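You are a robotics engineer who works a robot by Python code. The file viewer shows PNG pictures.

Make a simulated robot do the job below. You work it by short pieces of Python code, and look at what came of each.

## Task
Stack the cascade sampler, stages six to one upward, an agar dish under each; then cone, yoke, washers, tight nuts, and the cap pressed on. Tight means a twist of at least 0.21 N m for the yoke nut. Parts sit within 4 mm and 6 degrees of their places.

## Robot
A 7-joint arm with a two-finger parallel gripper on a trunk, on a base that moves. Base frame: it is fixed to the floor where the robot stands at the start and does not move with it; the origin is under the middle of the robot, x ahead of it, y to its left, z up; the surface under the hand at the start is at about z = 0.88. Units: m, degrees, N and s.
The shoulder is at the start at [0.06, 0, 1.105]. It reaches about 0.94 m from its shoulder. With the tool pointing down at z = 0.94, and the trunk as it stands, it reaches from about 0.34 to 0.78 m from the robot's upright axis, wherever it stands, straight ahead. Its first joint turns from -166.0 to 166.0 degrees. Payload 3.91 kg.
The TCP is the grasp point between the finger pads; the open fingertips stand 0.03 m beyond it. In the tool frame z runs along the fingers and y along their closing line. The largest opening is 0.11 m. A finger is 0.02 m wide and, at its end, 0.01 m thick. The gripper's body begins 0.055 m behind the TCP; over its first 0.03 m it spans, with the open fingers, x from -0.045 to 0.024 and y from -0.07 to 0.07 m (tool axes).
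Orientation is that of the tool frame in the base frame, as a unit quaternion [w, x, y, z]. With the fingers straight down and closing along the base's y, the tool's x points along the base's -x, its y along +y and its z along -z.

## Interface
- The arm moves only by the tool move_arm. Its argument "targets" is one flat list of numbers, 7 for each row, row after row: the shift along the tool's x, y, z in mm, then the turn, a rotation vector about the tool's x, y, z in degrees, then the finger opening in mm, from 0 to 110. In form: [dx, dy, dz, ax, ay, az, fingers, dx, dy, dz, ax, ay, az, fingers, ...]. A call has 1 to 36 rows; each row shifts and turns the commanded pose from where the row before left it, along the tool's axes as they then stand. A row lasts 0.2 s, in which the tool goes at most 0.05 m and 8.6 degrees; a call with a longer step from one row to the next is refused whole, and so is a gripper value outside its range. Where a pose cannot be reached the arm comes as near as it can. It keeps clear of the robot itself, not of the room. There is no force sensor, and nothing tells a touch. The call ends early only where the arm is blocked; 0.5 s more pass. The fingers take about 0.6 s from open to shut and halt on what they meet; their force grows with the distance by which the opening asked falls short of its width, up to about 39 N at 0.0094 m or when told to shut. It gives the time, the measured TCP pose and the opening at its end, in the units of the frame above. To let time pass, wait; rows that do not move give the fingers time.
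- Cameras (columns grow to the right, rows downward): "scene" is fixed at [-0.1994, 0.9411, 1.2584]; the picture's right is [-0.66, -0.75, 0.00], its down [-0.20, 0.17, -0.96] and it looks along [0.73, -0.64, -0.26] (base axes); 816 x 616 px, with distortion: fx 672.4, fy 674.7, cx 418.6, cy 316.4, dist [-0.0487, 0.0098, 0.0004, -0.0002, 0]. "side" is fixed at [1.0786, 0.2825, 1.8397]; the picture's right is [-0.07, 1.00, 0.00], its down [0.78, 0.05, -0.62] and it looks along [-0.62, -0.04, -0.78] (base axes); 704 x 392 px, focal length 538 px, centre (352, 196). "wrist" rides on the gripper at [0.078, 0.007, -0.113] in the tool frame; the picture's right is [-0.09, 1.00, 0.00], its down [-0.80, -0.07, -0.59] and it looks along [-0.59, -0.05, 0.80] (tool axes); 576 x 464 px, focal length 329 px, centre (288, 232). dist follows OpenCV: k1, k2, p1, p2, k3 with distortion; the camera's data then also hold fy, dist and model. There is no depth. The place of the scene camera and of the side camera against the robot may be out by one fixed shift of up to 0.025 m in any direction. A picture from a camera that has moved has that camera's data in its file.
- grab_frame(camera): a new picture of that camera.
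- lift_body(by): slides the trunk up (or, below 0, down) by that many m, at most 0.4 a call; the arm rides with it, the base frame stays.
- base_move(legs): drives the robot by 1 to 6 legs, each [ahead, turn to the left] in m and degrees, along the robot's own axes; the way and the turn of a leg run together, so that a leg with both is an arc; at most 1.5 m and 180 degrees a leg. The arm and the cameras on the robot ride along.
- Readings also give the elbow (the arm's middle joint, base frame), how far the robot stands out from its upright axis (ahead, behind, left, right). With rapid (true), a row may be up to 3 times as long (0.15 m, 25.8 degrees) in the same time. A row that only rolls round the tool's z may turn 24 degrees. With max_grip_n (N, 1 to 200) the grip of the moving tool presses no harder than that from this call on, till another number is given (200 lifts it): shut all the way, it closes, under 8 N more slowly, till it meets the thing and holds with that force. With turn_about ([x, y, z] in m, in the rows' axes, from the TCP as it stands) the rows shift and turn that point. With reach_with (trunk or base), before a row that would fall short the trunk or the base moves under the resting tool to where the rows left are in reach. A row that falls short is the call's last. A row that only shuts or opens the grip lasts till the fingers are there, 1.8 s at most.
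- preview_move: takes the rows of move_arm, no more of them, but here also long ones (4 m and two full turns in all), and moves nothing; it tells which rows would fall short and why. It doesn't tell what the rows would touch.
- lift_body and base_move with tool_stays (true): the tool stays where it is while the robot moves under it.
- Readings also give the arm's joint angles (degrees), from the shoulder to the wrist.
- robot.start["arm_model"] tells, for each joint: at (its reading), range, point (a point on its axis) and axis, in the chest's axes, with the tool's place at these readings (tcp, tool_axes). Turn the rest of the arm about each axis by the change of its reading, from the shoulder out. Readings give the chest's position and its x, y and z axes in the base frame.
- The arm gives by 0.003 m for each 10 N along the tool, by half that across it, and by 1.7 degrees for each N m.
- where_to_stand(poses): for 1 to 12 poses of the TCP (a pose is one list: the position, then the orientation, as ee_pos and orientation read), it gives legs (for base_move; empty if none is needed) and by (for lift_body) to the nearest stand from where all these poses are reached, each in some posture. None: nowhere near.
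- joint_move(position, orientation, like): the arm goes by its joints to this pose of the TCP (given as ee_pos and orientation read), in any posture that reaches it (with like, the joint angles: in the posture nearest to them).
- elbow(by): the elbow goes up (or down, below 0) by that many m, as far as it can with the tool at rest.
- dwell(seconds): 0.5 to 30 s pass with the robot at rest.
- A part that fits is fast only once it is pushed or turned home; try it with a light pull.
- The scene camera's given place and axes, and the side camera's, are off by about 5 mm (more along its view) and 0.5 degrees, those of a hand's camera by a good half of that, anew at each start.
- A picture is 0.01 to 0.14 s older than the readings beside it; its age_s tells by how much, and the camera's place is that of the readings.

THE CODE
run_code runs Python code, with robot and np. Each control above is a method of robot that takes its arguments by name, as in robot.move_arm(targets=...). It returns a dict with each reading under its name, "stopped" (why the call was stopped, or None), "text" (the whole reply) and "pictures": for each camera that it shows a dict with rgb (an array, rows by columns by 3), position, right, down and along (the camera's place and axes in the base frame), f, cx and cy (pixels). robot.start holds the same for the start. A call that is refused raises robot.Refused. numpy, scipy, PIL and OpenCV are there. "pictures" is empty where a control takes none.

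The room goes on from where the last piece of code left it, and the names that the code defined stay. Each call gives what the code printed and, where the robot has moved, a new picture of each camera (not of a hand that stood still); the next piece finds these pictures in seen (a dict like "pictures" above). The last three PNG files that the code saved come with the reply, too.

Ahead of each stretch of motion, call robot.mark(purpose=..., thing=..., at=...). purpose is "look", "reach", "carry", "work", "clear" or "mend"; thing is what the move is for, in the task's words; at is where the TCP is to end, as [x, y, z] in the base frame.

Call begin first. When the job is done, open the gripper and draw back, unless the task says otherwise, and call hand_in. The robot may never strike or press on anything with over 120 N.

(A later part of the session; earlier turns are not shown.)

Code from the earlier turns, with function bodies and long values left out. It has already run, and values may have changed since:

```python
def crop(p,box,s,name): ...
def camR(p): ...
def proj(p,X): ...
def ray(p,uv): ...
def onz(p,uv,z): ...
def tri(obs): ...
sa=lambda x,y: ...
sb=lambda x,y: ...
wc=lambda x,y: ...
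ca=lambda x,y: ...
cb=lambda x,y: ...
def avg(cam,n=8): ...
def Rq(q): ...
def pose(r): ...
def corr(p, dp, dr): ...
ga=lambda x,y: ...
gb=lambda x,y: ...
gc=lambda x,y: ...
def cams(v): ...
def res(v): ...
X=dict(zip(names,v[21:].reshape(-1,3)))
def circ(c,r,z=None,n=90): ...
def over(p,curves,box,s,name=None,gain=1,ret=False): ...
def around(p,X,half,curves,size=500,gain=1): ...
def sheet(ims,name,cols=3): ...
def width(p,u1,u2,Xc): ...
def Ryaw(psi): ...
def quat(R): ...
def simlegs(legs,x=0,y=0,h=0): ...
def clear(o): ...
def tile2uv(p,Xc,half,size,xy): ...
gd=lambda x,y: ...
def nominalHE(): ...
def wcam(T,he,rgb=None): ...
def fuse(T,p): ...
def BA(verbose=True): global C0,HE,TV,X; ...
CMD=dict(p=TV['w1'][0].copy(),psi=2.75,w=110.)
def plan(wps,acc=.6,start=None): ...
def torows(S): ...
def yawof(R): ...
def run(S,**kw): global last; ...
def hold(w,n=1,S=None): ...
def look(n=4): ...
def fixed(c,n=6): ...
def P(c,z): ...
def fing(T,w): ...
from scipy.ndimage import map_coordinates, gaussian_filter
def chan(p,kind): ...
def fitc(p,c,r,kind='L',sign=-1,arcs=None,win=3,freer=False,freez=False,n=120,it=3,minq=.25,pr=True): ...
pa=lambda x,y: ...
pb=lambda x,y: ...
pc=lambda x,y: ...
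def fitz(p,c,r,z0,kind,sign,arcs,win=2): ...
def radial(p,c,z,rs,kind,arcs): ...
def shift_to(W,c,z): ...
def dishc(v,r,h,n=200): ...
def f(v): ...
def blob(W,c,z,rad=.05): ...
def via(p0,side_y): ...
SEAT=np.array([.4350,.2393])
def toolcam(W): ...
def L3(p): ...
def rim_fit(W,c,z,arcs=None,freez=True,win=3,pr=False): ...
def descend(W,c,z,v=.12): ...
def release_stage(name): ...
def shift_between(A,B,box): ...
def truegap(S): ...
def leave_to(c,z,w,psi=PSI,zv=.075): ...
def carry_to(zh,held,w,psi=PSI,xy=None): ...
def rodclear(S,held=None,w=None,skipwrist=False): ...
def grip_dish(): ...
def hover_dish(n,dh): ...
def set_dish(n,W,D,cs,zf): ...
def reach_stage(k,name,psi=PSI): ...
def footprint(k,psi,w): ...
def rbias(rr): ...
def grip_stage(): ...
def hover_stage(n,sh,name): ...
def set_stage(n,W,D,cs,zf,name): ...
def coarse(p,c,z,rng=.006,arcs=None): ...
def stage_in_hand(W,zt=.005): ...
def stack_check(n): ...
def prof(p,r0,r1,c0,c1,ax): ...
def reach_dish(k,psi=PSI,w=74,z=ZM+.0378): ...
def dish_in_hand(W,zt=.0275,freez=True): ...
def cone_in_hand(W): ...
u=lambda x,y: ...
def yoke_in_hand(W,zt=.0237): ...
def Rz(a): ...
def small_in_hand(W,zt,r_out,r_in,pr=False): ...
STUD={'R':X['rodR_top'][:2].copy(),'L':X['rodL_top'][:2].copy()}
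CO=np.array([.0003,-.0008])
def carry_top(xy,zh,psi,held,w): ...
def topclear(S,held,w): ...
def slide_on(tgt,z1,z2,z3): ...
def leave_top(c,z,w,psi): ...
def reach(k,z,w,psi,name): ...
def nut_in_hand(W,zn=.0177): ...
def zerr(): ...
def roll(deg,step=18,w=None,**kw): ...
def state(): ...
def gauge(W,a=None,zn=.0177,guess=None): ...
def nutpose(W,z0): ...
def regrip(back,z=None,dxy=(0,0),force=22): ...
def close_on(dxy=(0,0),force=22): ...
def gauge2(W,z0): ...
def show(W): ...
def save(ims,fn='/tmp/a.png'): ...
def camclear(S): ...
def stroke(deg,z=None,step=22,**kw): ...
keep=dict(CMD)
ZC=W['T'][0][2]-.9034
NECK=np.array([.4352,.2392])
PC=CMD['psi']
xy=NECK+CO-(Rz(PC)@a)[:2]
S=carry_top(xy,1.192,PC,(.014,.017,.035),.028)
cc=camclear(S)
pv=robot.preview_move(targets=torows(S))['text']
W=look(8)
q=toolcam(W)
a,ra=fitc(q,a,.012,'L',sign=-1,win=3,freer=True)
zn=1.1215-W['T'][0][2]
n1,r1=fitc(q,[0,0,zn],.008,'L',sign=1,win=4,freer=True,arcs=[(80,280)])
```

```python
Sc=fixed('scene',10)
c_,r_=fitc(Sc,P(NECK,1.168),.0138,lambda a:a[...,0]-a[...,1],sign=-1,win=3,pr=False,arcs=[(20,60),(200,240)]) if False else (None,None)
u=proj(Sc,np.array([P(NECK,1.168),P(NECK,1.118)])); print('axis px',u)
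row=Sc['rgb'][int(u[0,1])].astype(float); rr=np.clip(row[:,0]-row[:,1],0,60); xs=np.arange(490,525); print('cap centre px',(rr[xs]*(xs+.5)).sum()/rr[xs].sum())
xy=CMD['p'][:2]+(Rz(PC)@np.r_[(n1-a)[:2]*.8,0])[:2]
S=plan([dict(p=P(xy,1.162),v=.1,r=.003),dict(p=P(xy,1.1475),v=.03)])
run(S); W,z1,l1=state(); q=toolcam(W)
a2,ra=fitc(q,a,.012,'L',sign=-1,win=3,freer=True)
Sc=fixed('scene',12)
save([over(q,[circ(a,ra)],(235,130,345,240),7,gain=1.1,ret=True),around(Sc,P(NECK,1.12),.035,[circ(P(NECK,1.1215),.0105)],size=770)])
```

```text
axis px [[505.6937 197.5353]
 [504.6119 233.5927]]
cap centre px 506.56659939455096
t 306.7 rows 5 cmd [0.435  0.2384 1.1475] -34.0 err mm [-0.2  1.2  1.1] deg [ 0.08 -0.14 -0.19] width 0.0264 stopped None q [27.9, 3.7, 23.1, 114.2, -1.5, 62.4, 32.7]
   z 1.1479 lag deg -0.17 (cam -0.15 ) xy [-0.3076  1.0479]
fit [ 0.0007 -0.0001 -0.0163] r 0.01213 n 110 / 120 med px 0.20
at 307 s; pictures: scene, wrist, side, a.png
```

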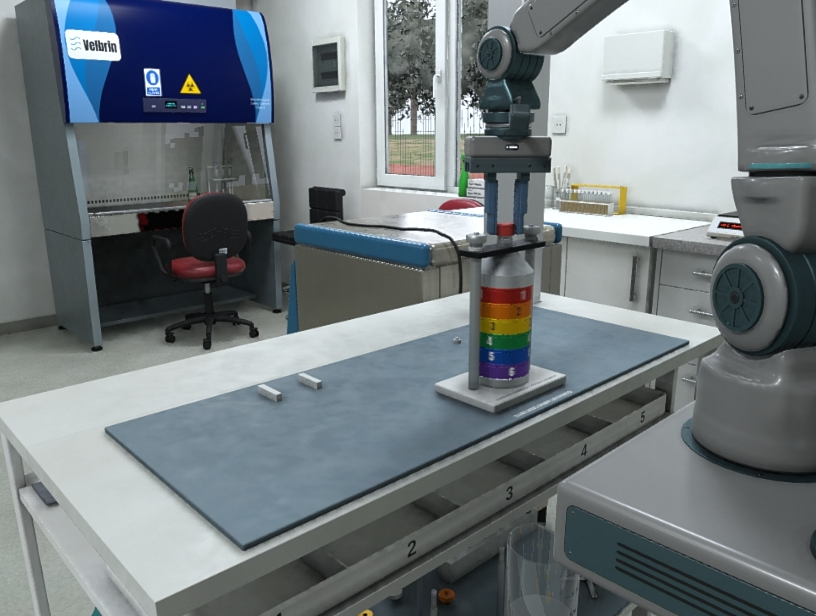

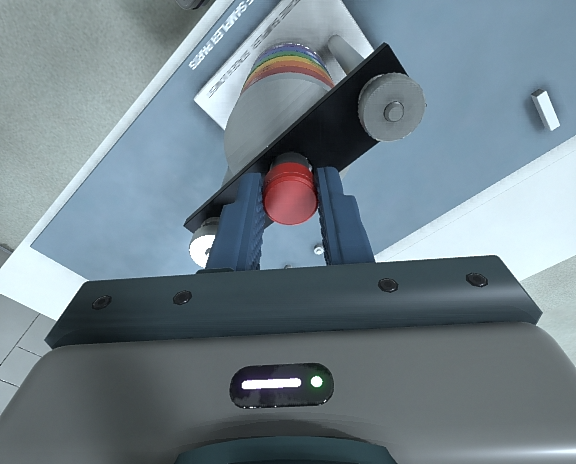

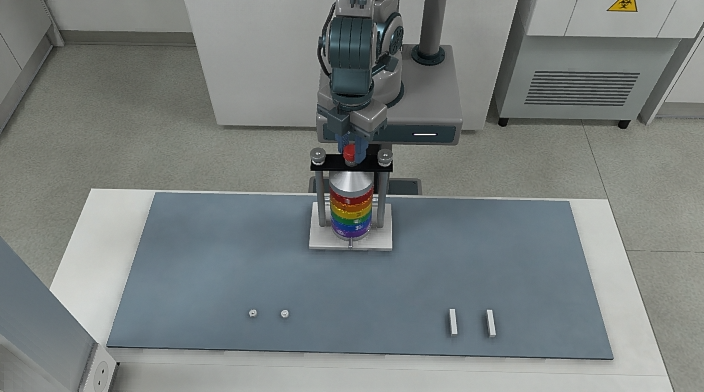

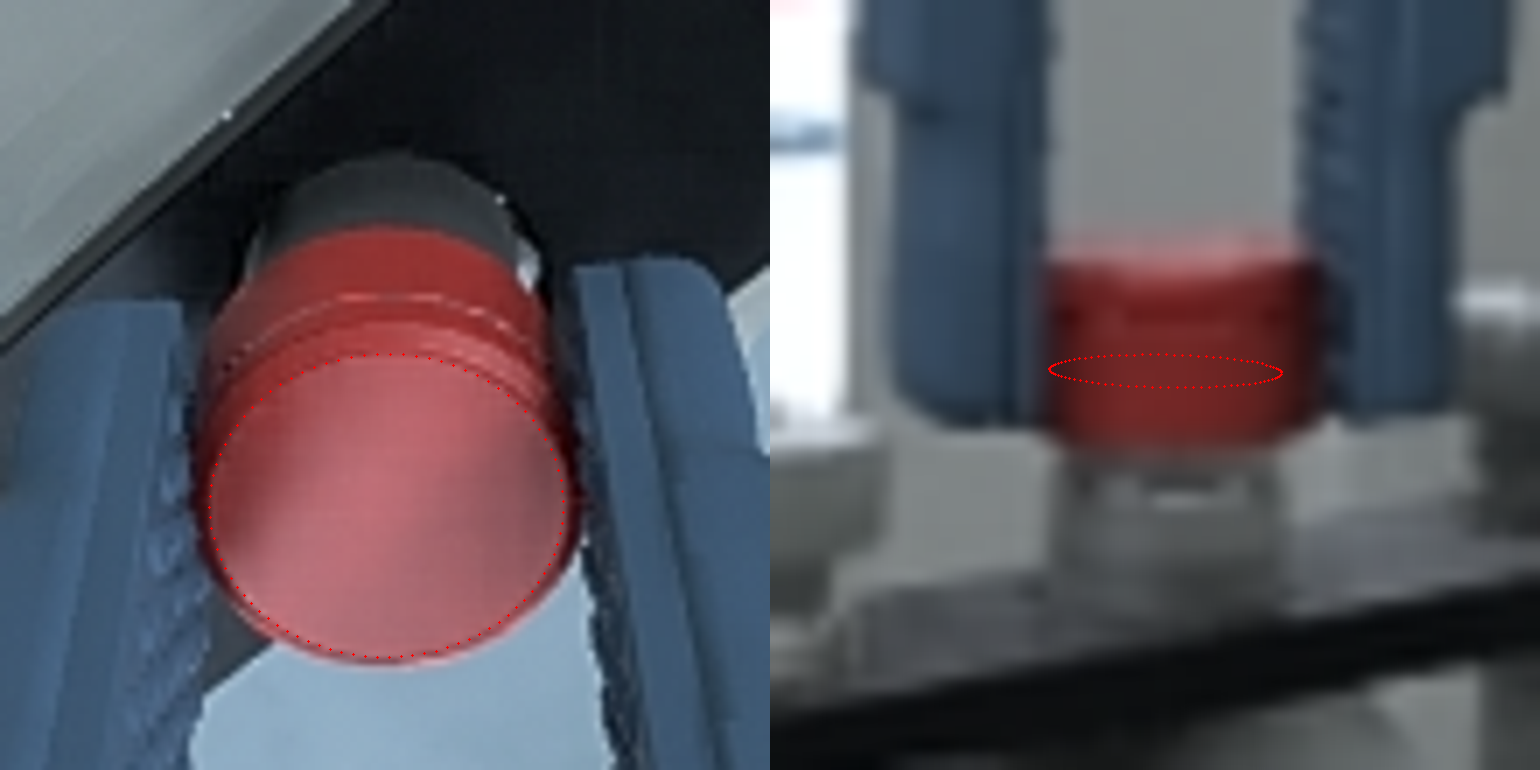

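```python
def capz(Sc):
    """height of the cap's lower edge and top from the red band in the scene picture"""
    I=Sc['rgb'].astype(float); R=I[...,0]-I[...,1]
    zs=np.arange(1.095,1.15,.0001); dv=P(NECK,0)-P(Sc['position'],0); dv/=np.linalg.norm(dv); sd=np.array([-dv[1],dv[0],0])
    pr=0
    for k in (-.004,-.002,0,.002,.004):
        u=proj(Sc,np.array([P(NECK,z)-dv*.0133+sd*k for z in zs])); pr=pr+map_coordinates(R,[u[:,1]-.5,u[:,0]-.5],order=1)/5
    m=np.median(pr[pr>.6*pr.max()]); i=np.where(pr>m/2)[0]
    return round(zs[i[0]],4),round(zs[i[-1]],4)
def nutz(W):
    q=toolcam(W); c=Rz(-CMD['psi'])@(P(STUD['L'],1.1222)-W['T'][0]); c,r=fitc(q,c,.013,'L',sign=0,win=3,freez=True,pr=False); return c.round(4)
print(capz(Sc),nutz(W))
robot.mark(purpose="work",thing="cap",at=L3(P(NECK,1.140)))
S=plan([dict(p=P(xy,1.136),v=.02)])
run(S); W,z1,l1=state(); q=toolcam(W)
a2,ra=fitc(q,a,.012,'L',sign=-1,win=3,freer=True)
Sc=fixed('scene',12); print(capz(Sc),nutz(W))
save([over(q,[circ(a,.01213)],(235,130,345,240),7,gain=1.1,ret=True),around(Sc,P(NECK,1.12),.035,[circ(P(NECK,1.1215),.0105)],size=770)])
```

```text
(np.float64(1.1166), np.float64(1.1343)) [-0.0354  0.048  -0.0259]
t 307.7 rows 4 cmd [0.435  0.2384 1.136 ] -34.0 err mm [-1.1  0.8  7.8] deg [ 0.19 -0.18 -0.19] width 0.0264 stopped None q [27.8, 4.0, 23.0, 114.8, -1.5, 61.3, 32.8]
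   z 1.1434 lag deg -0.18 (cam -0.17 ) xy [-0.287   0.3122]
fit [ 0.0007 -0.0001 -0.0163] r 0.01216 n 107 / 120 med px 0.23
(np.float64(1.1119), np.float64(1.1297)) [-0.0351  0.048  -0.0217]
at 308 s; pictures: scene, wrist, side, a.png
```

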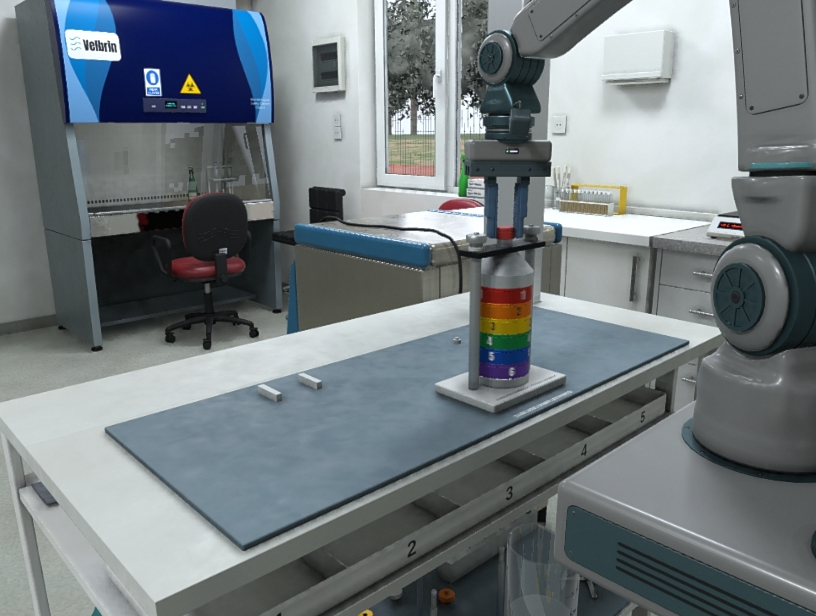

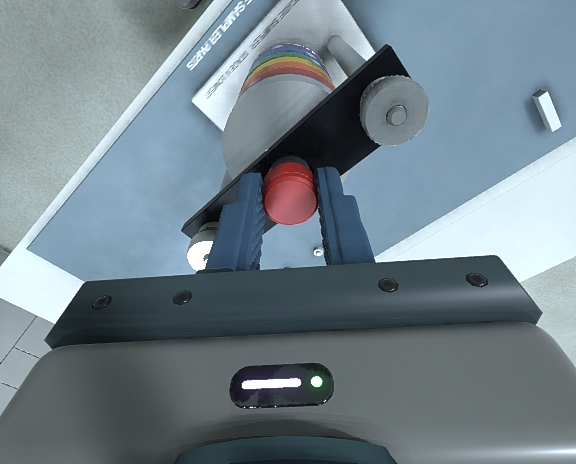

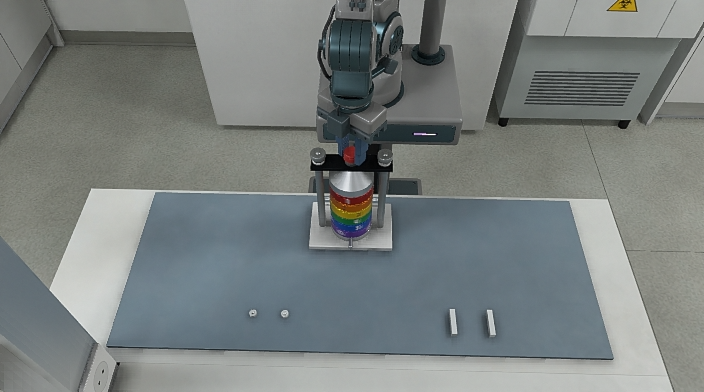

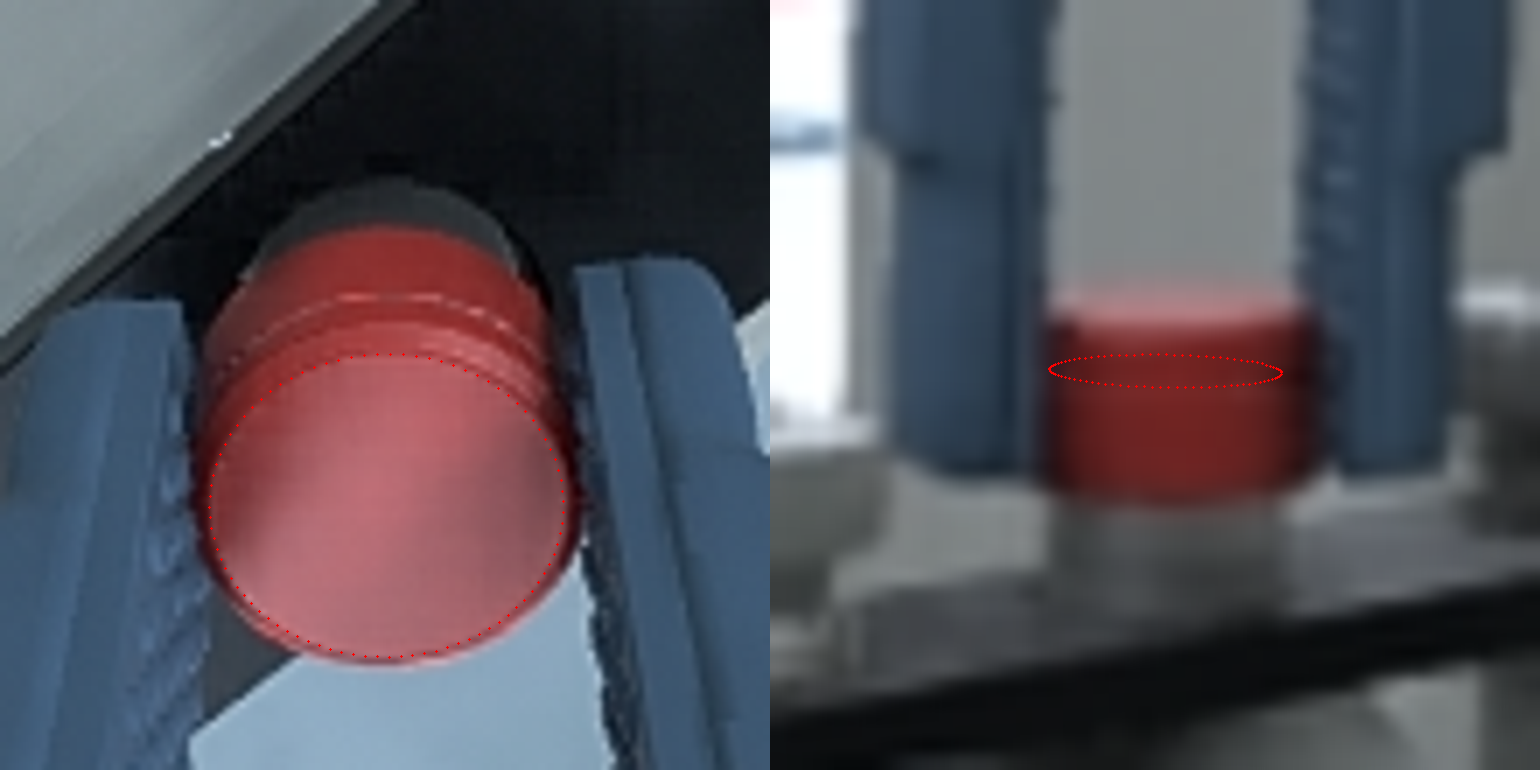

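```python
S=plan([dict(p=P(xy,1.1315),v=.015)])
run(S); W,z1,l1=state(); q=toolcam(W)
a2,ra=fitc(q,a,.012,'L',sign=-1,win=3,freer=True)
Sc=fixed('scene',12); print(capz(Sc),nutz(W))
save([over(q,[circ(a,.01213)],(235,130,345,240),7,gain=1.1,ret=True),around(Sc,P(NECK,1.12),.035,[circ(P(NECK,1.1215),.0105)],size=770)])
```

```text
t 308.3 rows 2 cmd [0.435  0.2384 1.1315] -34.0 err mm [-1.1  0.7 12.2] deg [-0.02 -0.47 -0.19] width 0.0264 stopped None q [27.7, 4.1, 23.0, 114.8, -1.7, 61.1, 33.0]
   z 1.1432 lag deg -0.22 (cam -0.25 ) xy [-0.8019  0.3587]
fit [ 0.0007 -0.0001 -0.0163] r 0.01214 n 107 / 120 med px 0.22
(np.float64(1.1119), np.float64(1.1297)) [-0.0351  0.0481 -0.0217]
at 308 s; pictures: scene, wrist, side, a.png
```

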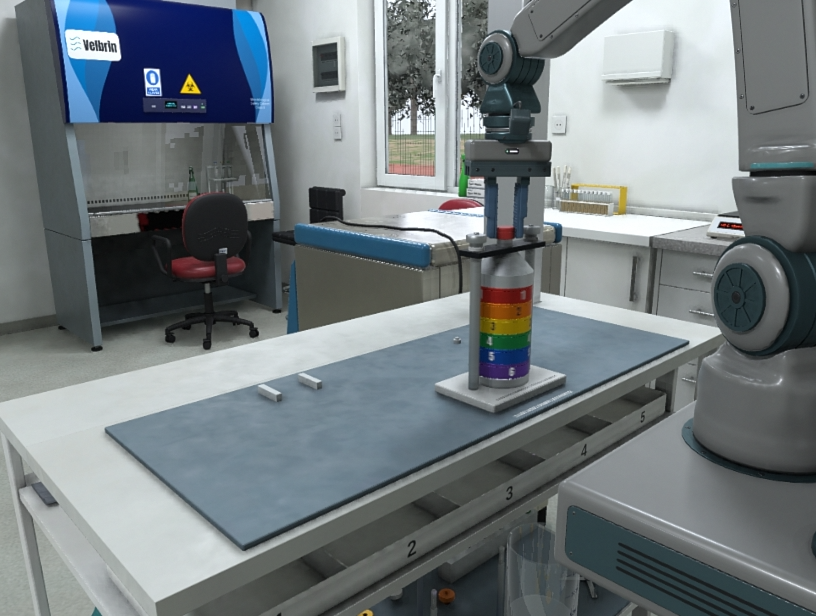

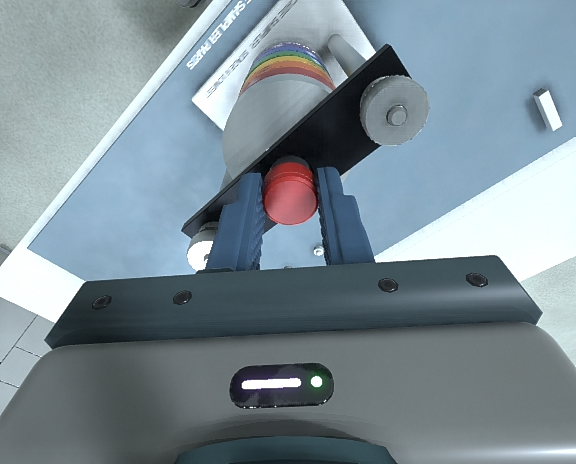

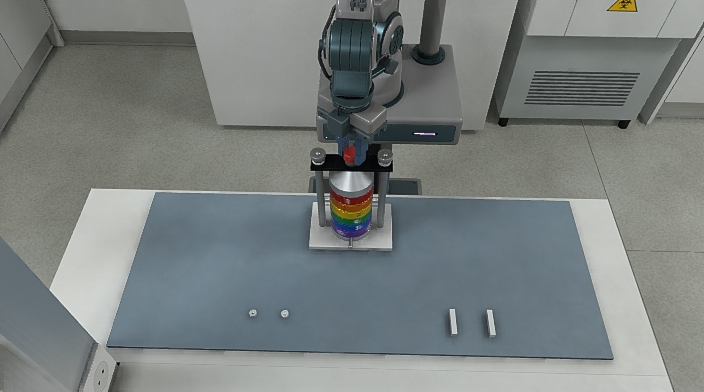

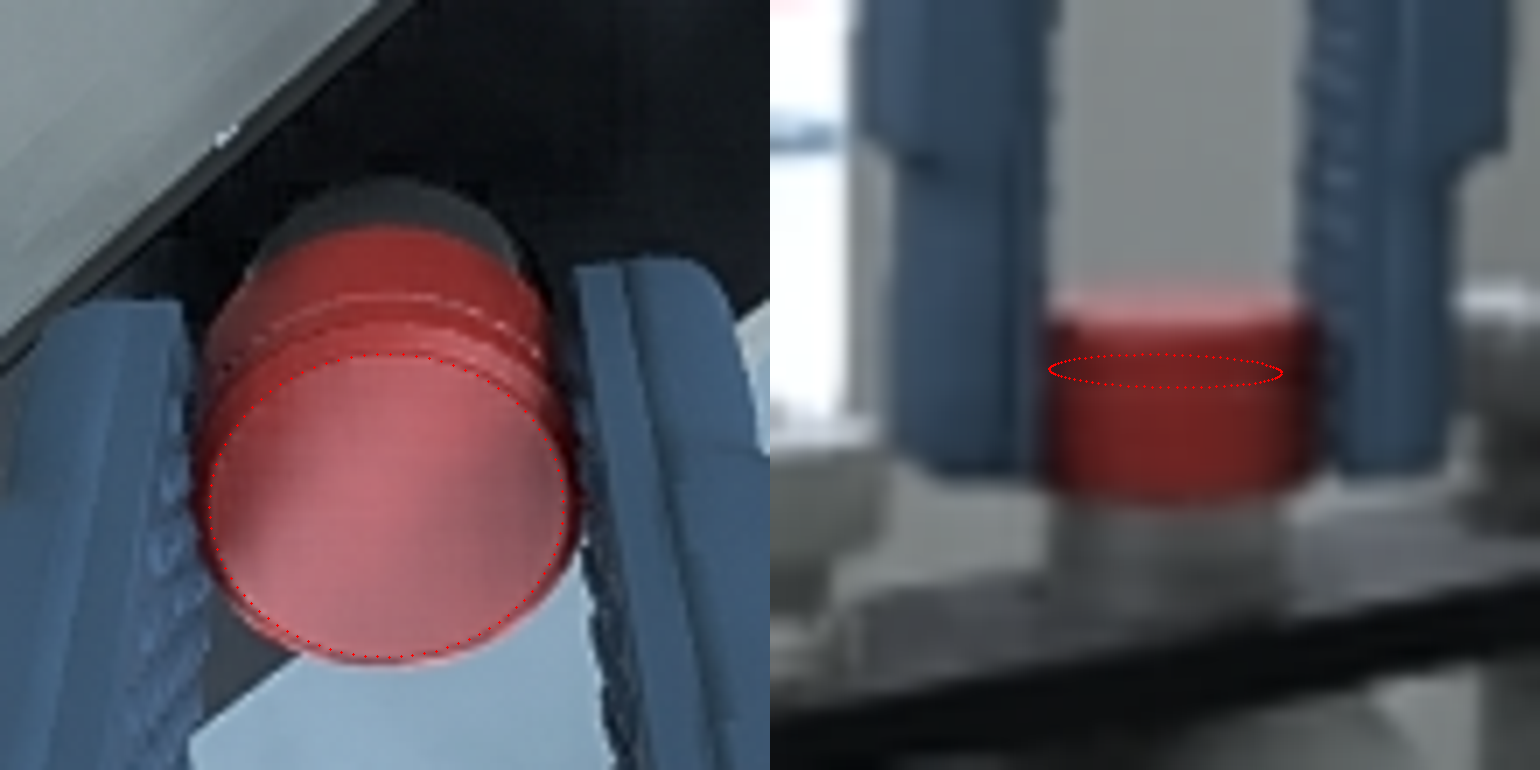

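```python
S=plan([dict(p=P(xy,1.145),v=.025)])
run(S); W,z1,l1=state(); q=toolcam(W)
a2,ra=fitc(q,a,.012,'L',sign=-1,win=3,freer=True)
Sc=fixed('scene',12); print(capz(Sc),nutz(W))
save([over(q,[circ(a,.01213)],(235,130,345,240),7,gain=1.1,ret=True),around(Sc,P(NECK,1.12),.035,[circ(P(NECK,1.1215),.0105)],size=770)])
```

```text
t 309.2 rows 3 cmd [0.435  0.2384 1.145 ] -34.0 err mm [-1.   0.5 -1.4] deg [ 0.3  -0.21 -0.19] width 0.0264 stopped None q [27.7, 3.8, 22.8, 114.8, -1.4, 61.5, 32.6]
   z 1.1432 lag deg -0.26 (cam -0.32 ) xy [-0.4126  0.3518]
fit [ 0.0009 -0.0001 -0.0163] r 0.01213 n 108 / 120 med px 0.30
(np.float64(1.1122), np.float64(1.1299)) [-0.0359  0.048  -0.0205]
at 309 s; pictures: scene, wrist, side, a.png
```

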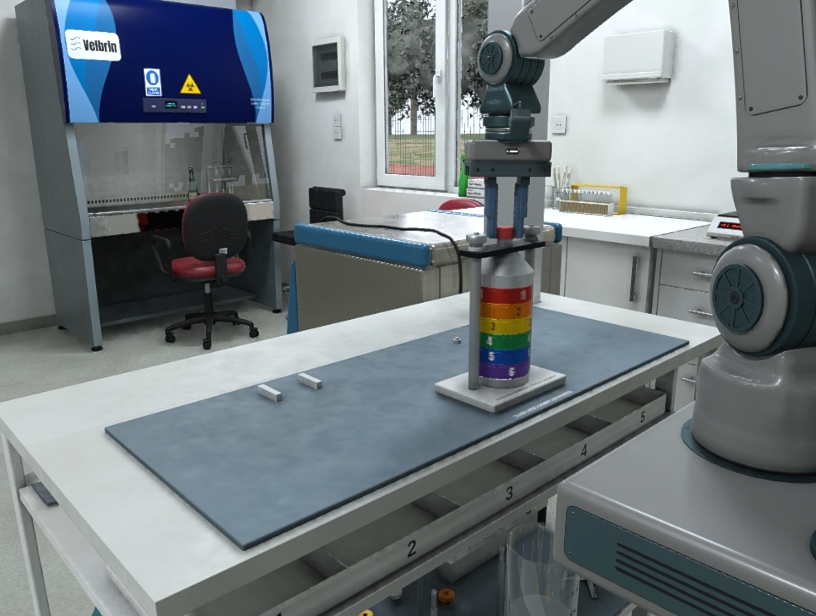

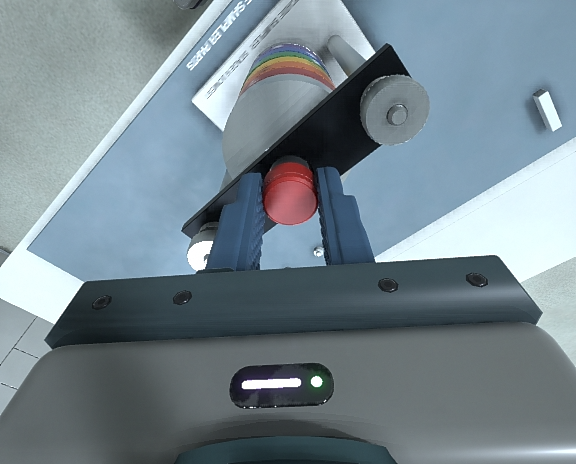

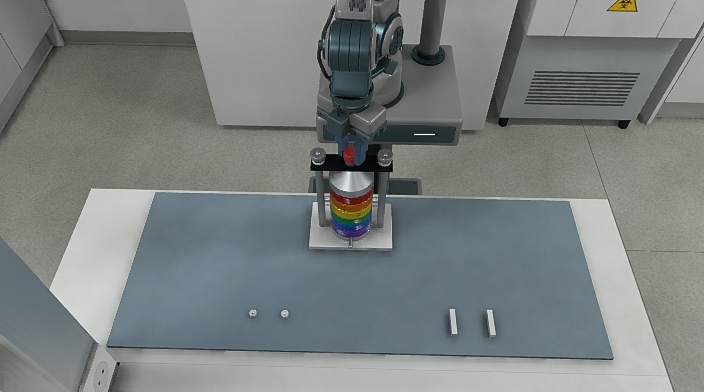

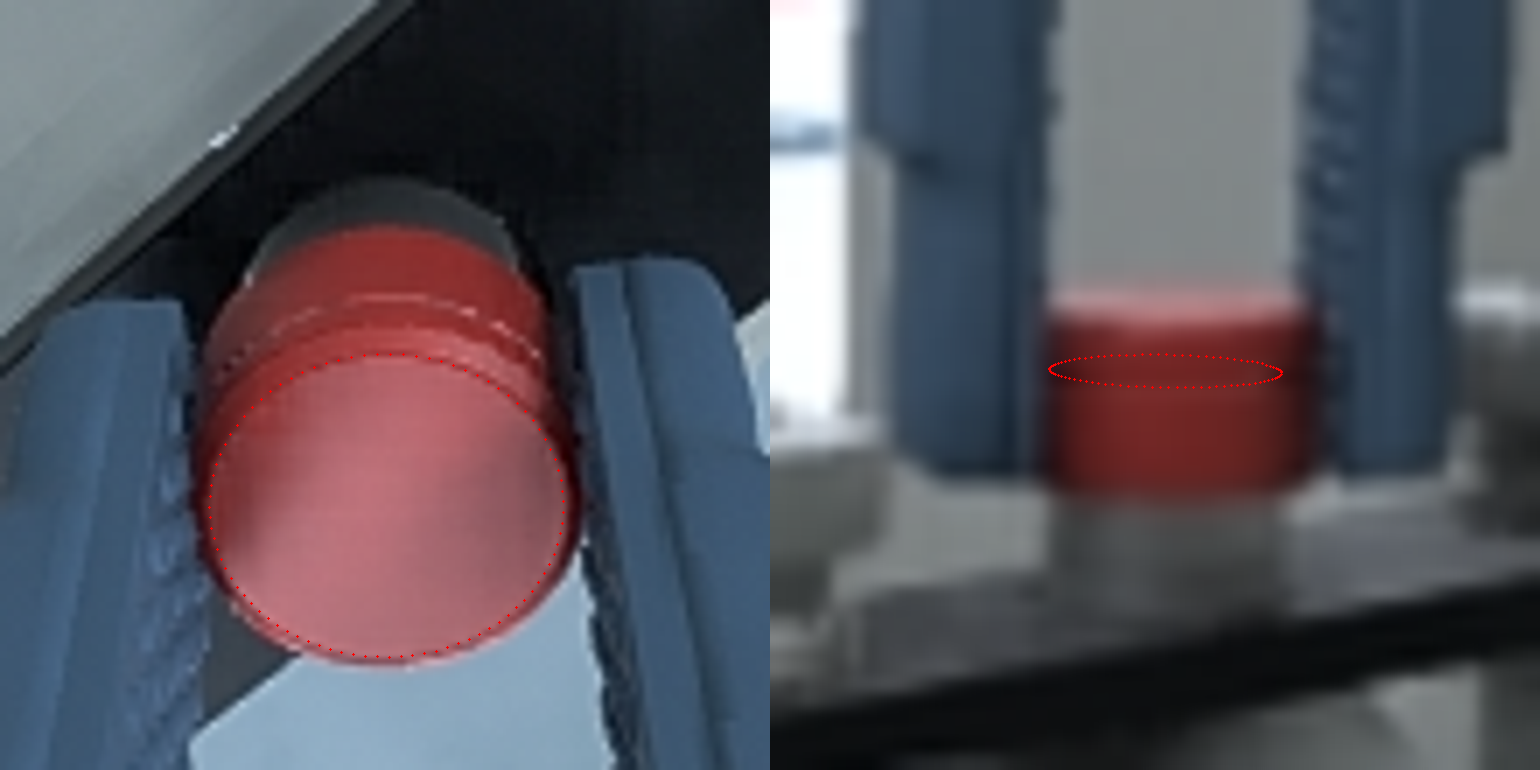

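```python
run(np.array([np.r_[xy,1.1461,PC,0]])); W,z1,l1=state(); q=toolcam(W)
a2,ra=fitc(q,a,.012,'L',sign=-1,win=3,freer=True)
Sc=fixed('scene',12); print(capz(Sc),nutz(W))
save([over(q,[circ(a,.01213)],(235,130,345,240),7,gain=1.1,ret=True),around(Sc,P(NECK,1.12),.035,[circ(P(NECK,1.1215),.0105)],size=770)])
```

```text
t 309.7 rows 1 cmd [0.435  0.2384 1.1461] -34.0 err mm [0.1 1.2 0.6] deg [ 0.08 -0.14 -0.19] width 0.0264 stopped None q [27.6, 3.7, 22.8, 114.4, -1.5, 62.1, 32.7]
   z 1.1467 lag deg -0.15 (cam -0.12 ) xy [-0.4432  1.2153]
fit [ 0.0009 -0.0001 -0.0163] r 0.01213 n 111 / 120 med px 0.29
(np.float64(1.1153), np.float64(1.133)) [-0.0359  0.0479 -0.0232]
at 310 s; pictures: scene, wrist, side, a.png
```

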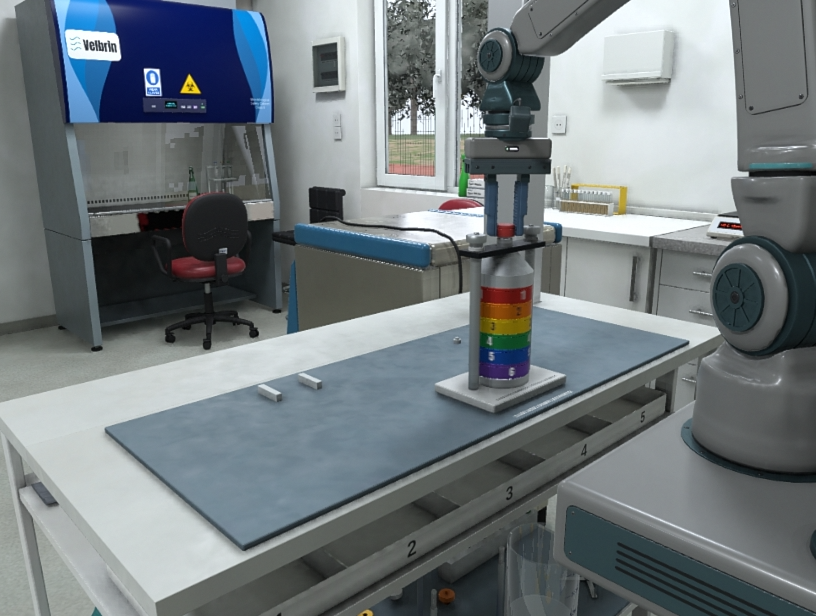

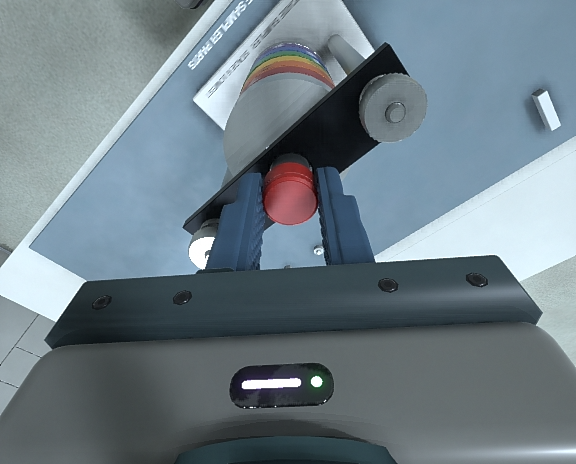

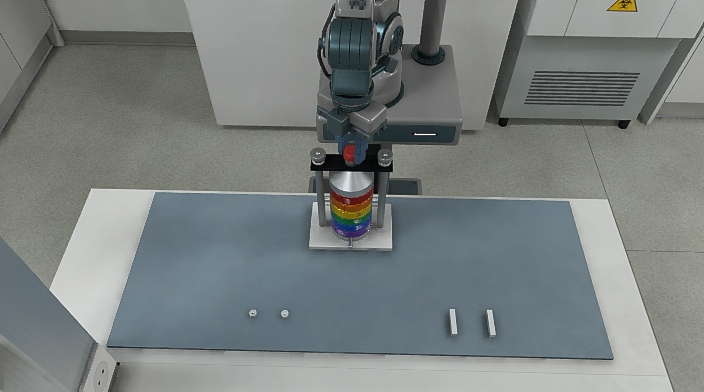

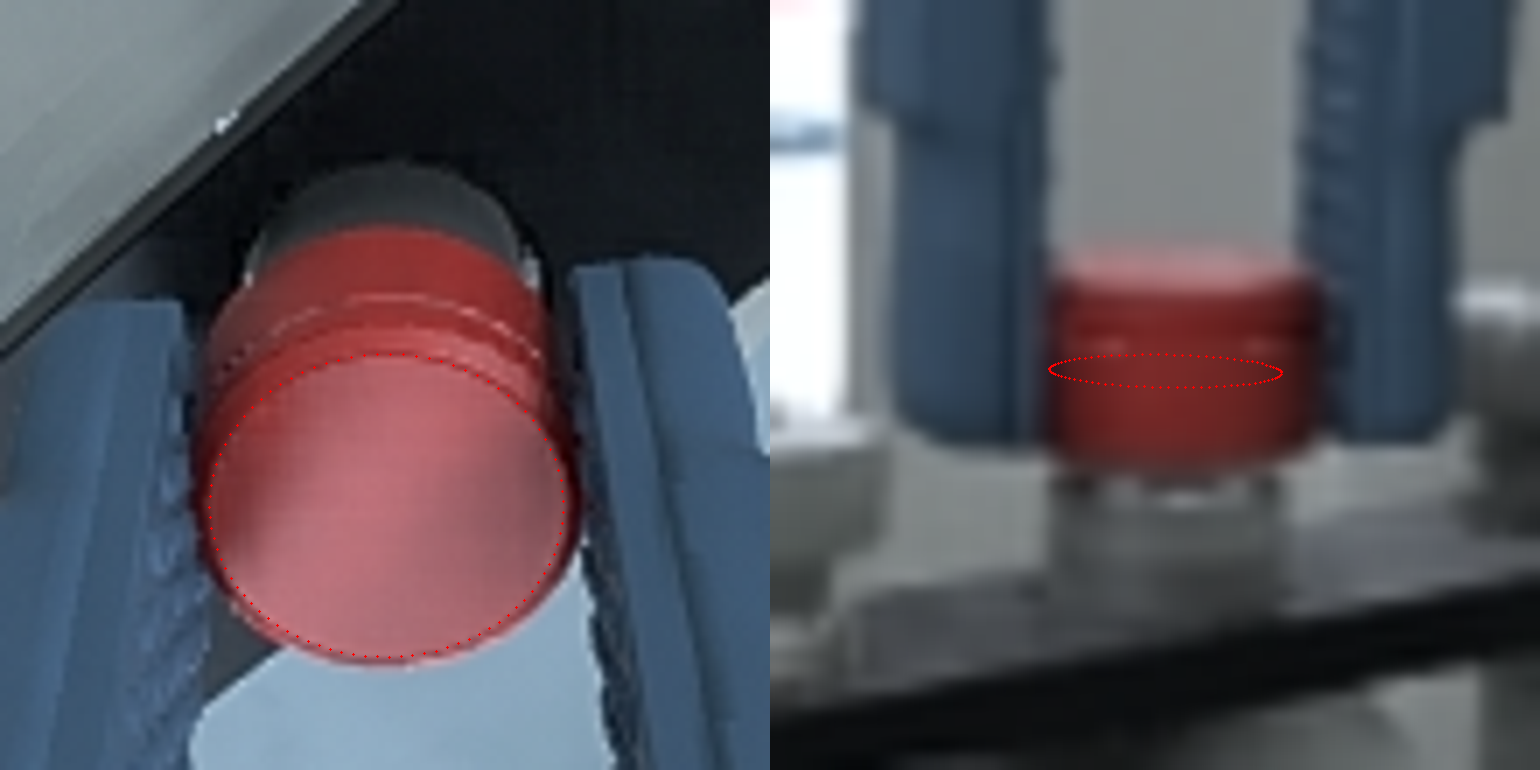

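```python
robot.mark(purpose="mend",thing="cap",at=L3(P(NECK,1.143)))
S1=plan([dict(p=P(xy,1.161),v=.06)])
st_=dict(CMD); st_['p']=P(xy,1.161)
S2=plan([dict(p=P(xy,1.147),v=.04,r=.001),dict(p=P(xy,1.1325),v=.022)],start=st_)
run(np.vstack([S1,S1[-1:],S2])); W,z1,l1=state(); q=toolcam(W)
a2,ra=fitc(q,a,.012,'L',sign=-1,win=3,freer=True)
Sc=fixed('scene',12); print(capz(Sc),nutz(W))
save([over(q,[circ(a,.01213)],(235,130,345,240),7,gain=1.1,ret=True),around(Sc,P(NECK,1.12),.035,[circ(P(NECK,1.1215),.0105)],size=770)])
```

```text
t 311.7 rows 9 cmd [0.435  0.2384 1.1325] -34.0 err mm [-1.  -0.4 11.5] deg [ 0.16 -0.65 -0.19] width 0.0264 stopped None q [27.3, 4.0, 22.5, 114.8, -1.6, 61.0, 32.8]
   z 1.1431 lag deg -0.18 (cam -0.17 ) xy [-0.5717 -0.0446]
fit [ 0.0009 -0.0001 -0.0163] r 0.01213 n 108 / 120 med px 0.30
(np.float64(1.1121), np.float64(1.1298)) [-0.0352  0.0482 -0.0214]
at 312 s; pictures: scene, wrist, side, a.png
```

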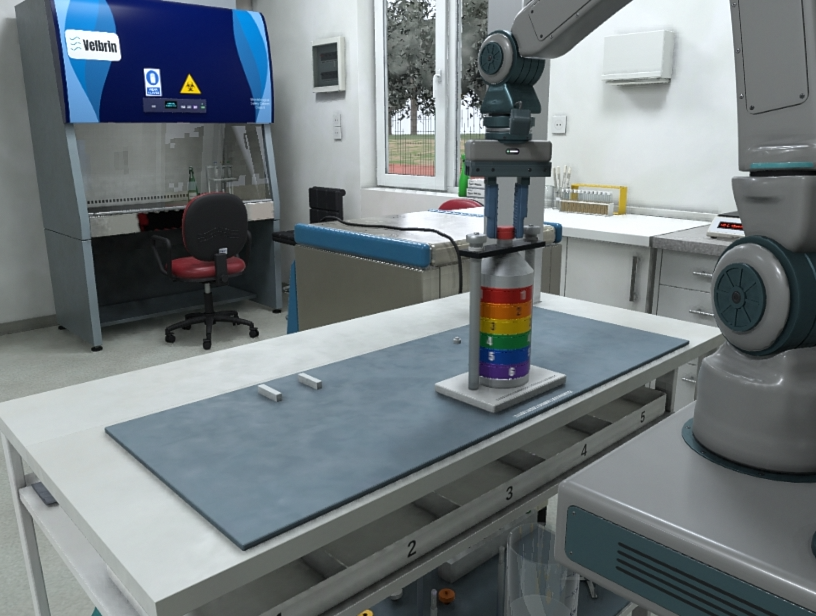

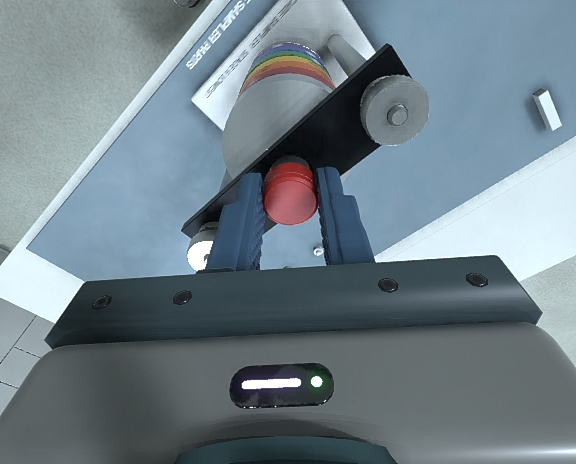

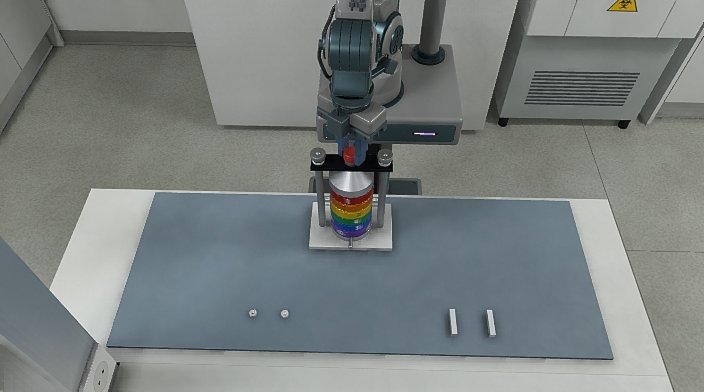

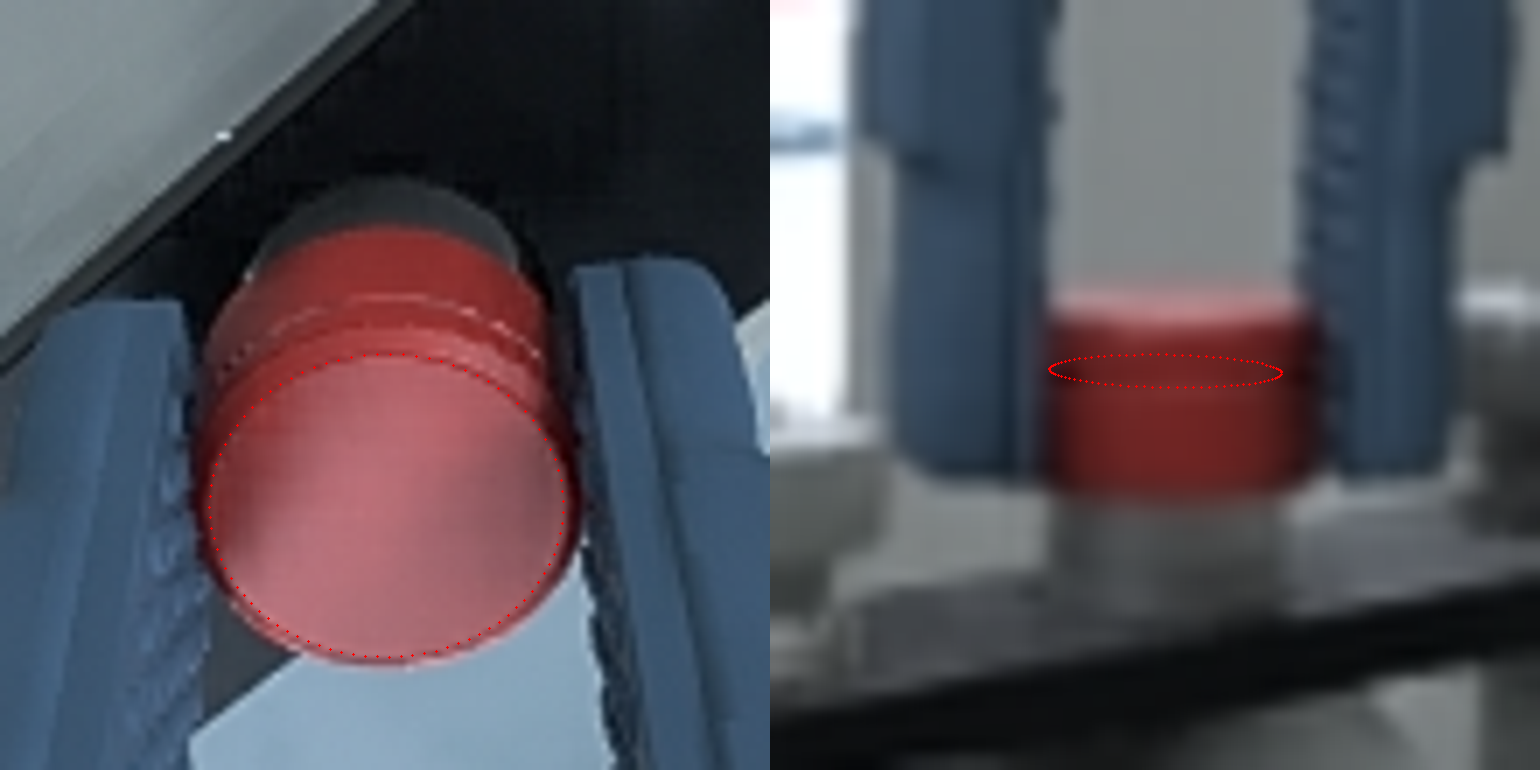

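```python
robot.mark(purpose="work",thing="cap",at=L3(P(NECK,1.1445)))
S=plan([dict(p=P(xy,1.1446),v=.018)])
run(S); W,z1,l1=state(); q=toolcam(W)
a2,ra=fitc(q,a,.012,'L',sign=-1,win=3,freer=True)
Sc=fixed('scene',12); print(capz(Sc),nutz(W))
save([over(q,[circ(a,.01213)],(235,130,345,240),7,gain=1.1,ret=True),around(Sc,P(NECK,1.12),.035,[circ(P(NECK,1.1215),.0105)],size=770)])
```

```text
t 312.6 rows 4 cmd [0.435  0.2384 1.1446] -34.0 err mm [-0.9 -0.4 -0.6] deg [ 0.15 -0.29 -0.19] width 0.0264 stopped None q [27.2, 3.7, 22.4, 114.9, -1.4, 61.4, 32.7]
   z 1.1434 lag deg -0.22 (cam -0.25 ) xy [-0.7775  0.2337]
fit [ 0.0009 -0.0001 -0.0163] r 0.01214 n 108 / 120 med px 0.32
(np.float64(1.1122), np.float64(1.1298)) [-0.0354  0.0482 -0.0212]
at 313 s; pictures: scene, wrist, side, a.png
```

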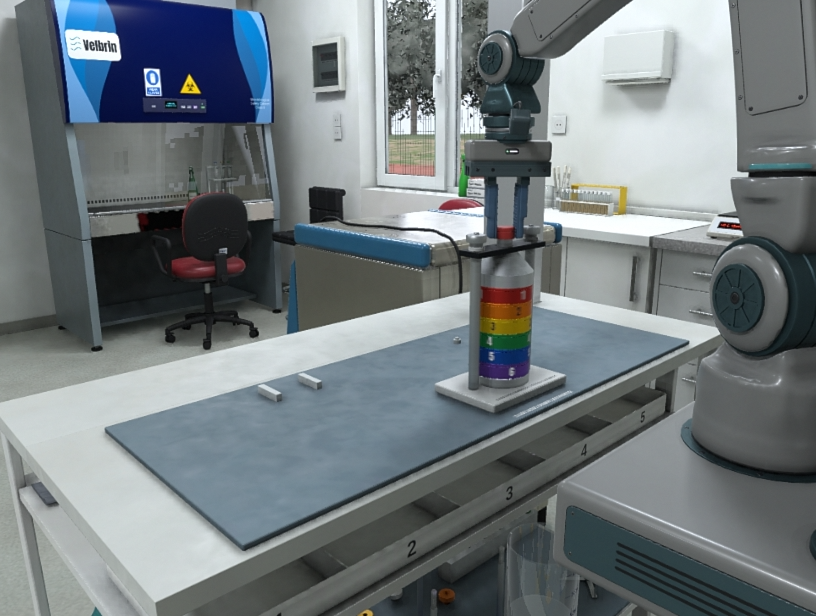

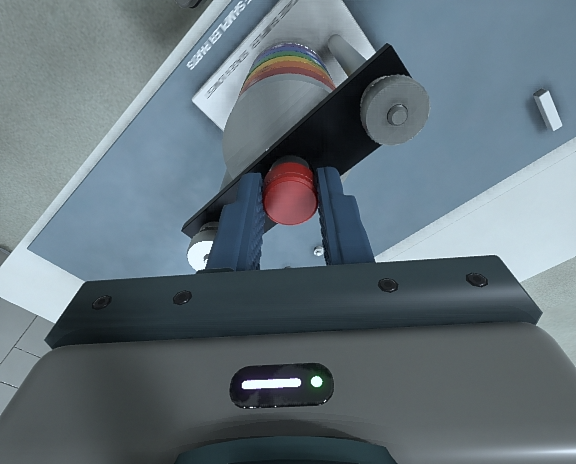

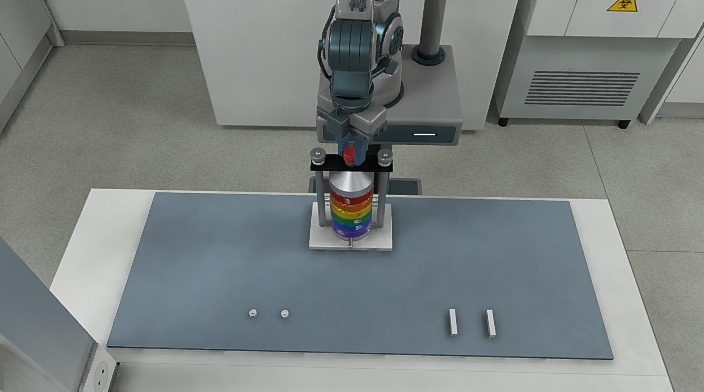

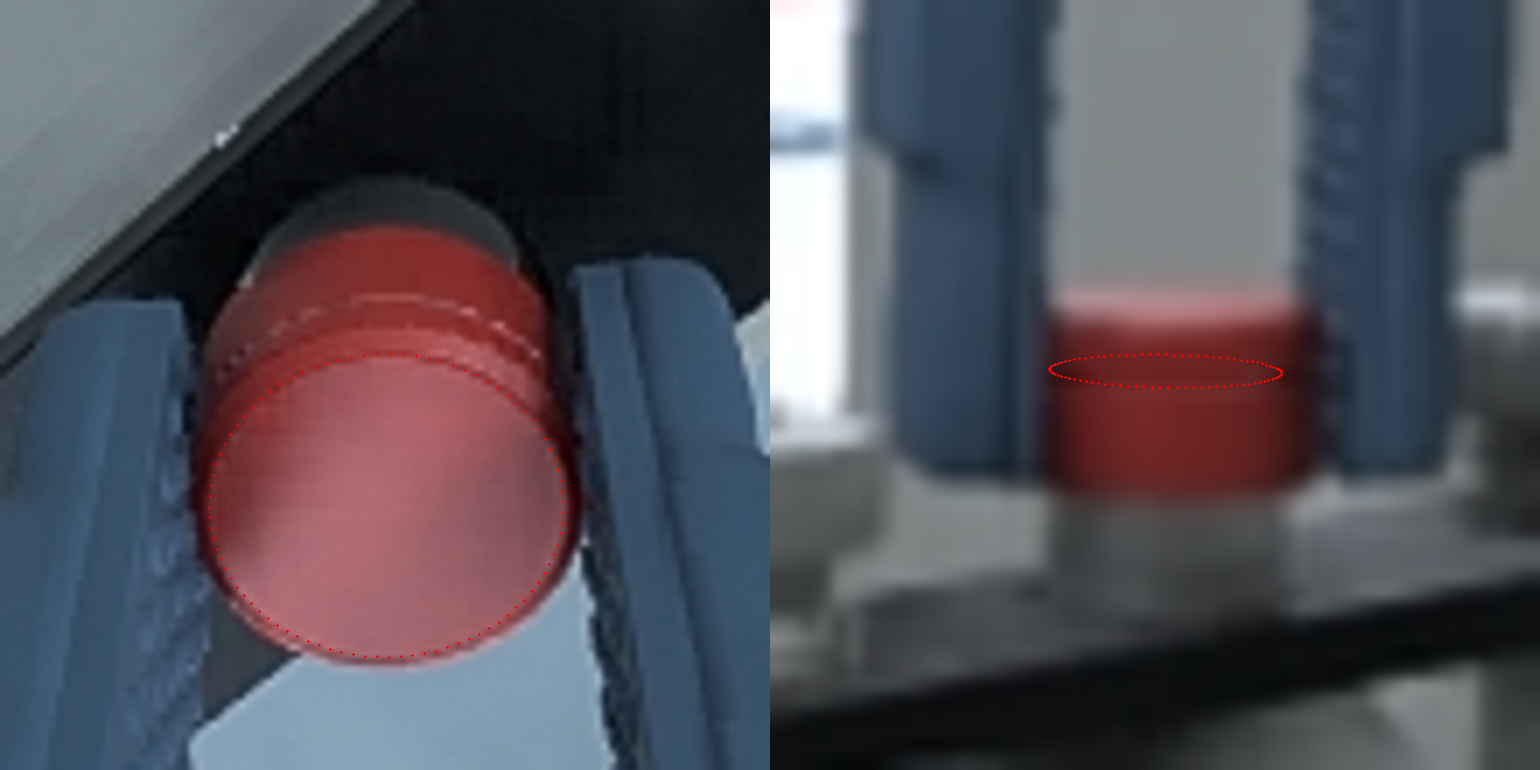

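```python
robot.mark(purpose="clear",thing="cap",at=L3(P(xy,1.28)))
keep=dict(CMD); CMD['w']=44.
S=plan([dict(p=P(xy,1.185),r=.01,v=.15),dict(p=P(xy,1.28),w=80)]); CMD.update(keep)
S=np.vstack([hold(44),S])
pv=robot.preview_move(targets=torows(S))['text']; print(pv); assert 'every row' in pv
run(S); W=look(6)
Sc=fixed('scene',20); Sd=fixed('side',20); print(capz(Sc))
save([around(Sc,P(SEAT,1.015),.15,[],size=900),around(Sd,P(SEAT,1.03),.13,[],size=900)],'/tmp/a.png')
save([around(Sc,P(SEAT,1.105),.085,[],size=850),around(W,P(SEAT,1.11),.095,[circ(P(NECK,1.127),.012),circ(P(STUD['L'],1.1222),.013),circ(P(STUD['R'],1.1222),.013)],size=850)],'/tmp/b.png')
```

```text
every row is in reach
t 314.6 rows 6 cmd [0.435  0.2384 1.28  ] -34.0 err mm [0.1 0.5 1. ] deg [-0.29 -0.15 -0.19] width 0.0801 stopped None q [26.7, -0.4, 21.0, 96.3, -0.1, 83.9, 31.2]
(np.float64(1.1122), np.float64(1.1306))
at 315 s; pictures: scene, wrist, side, a.png, b.png
```

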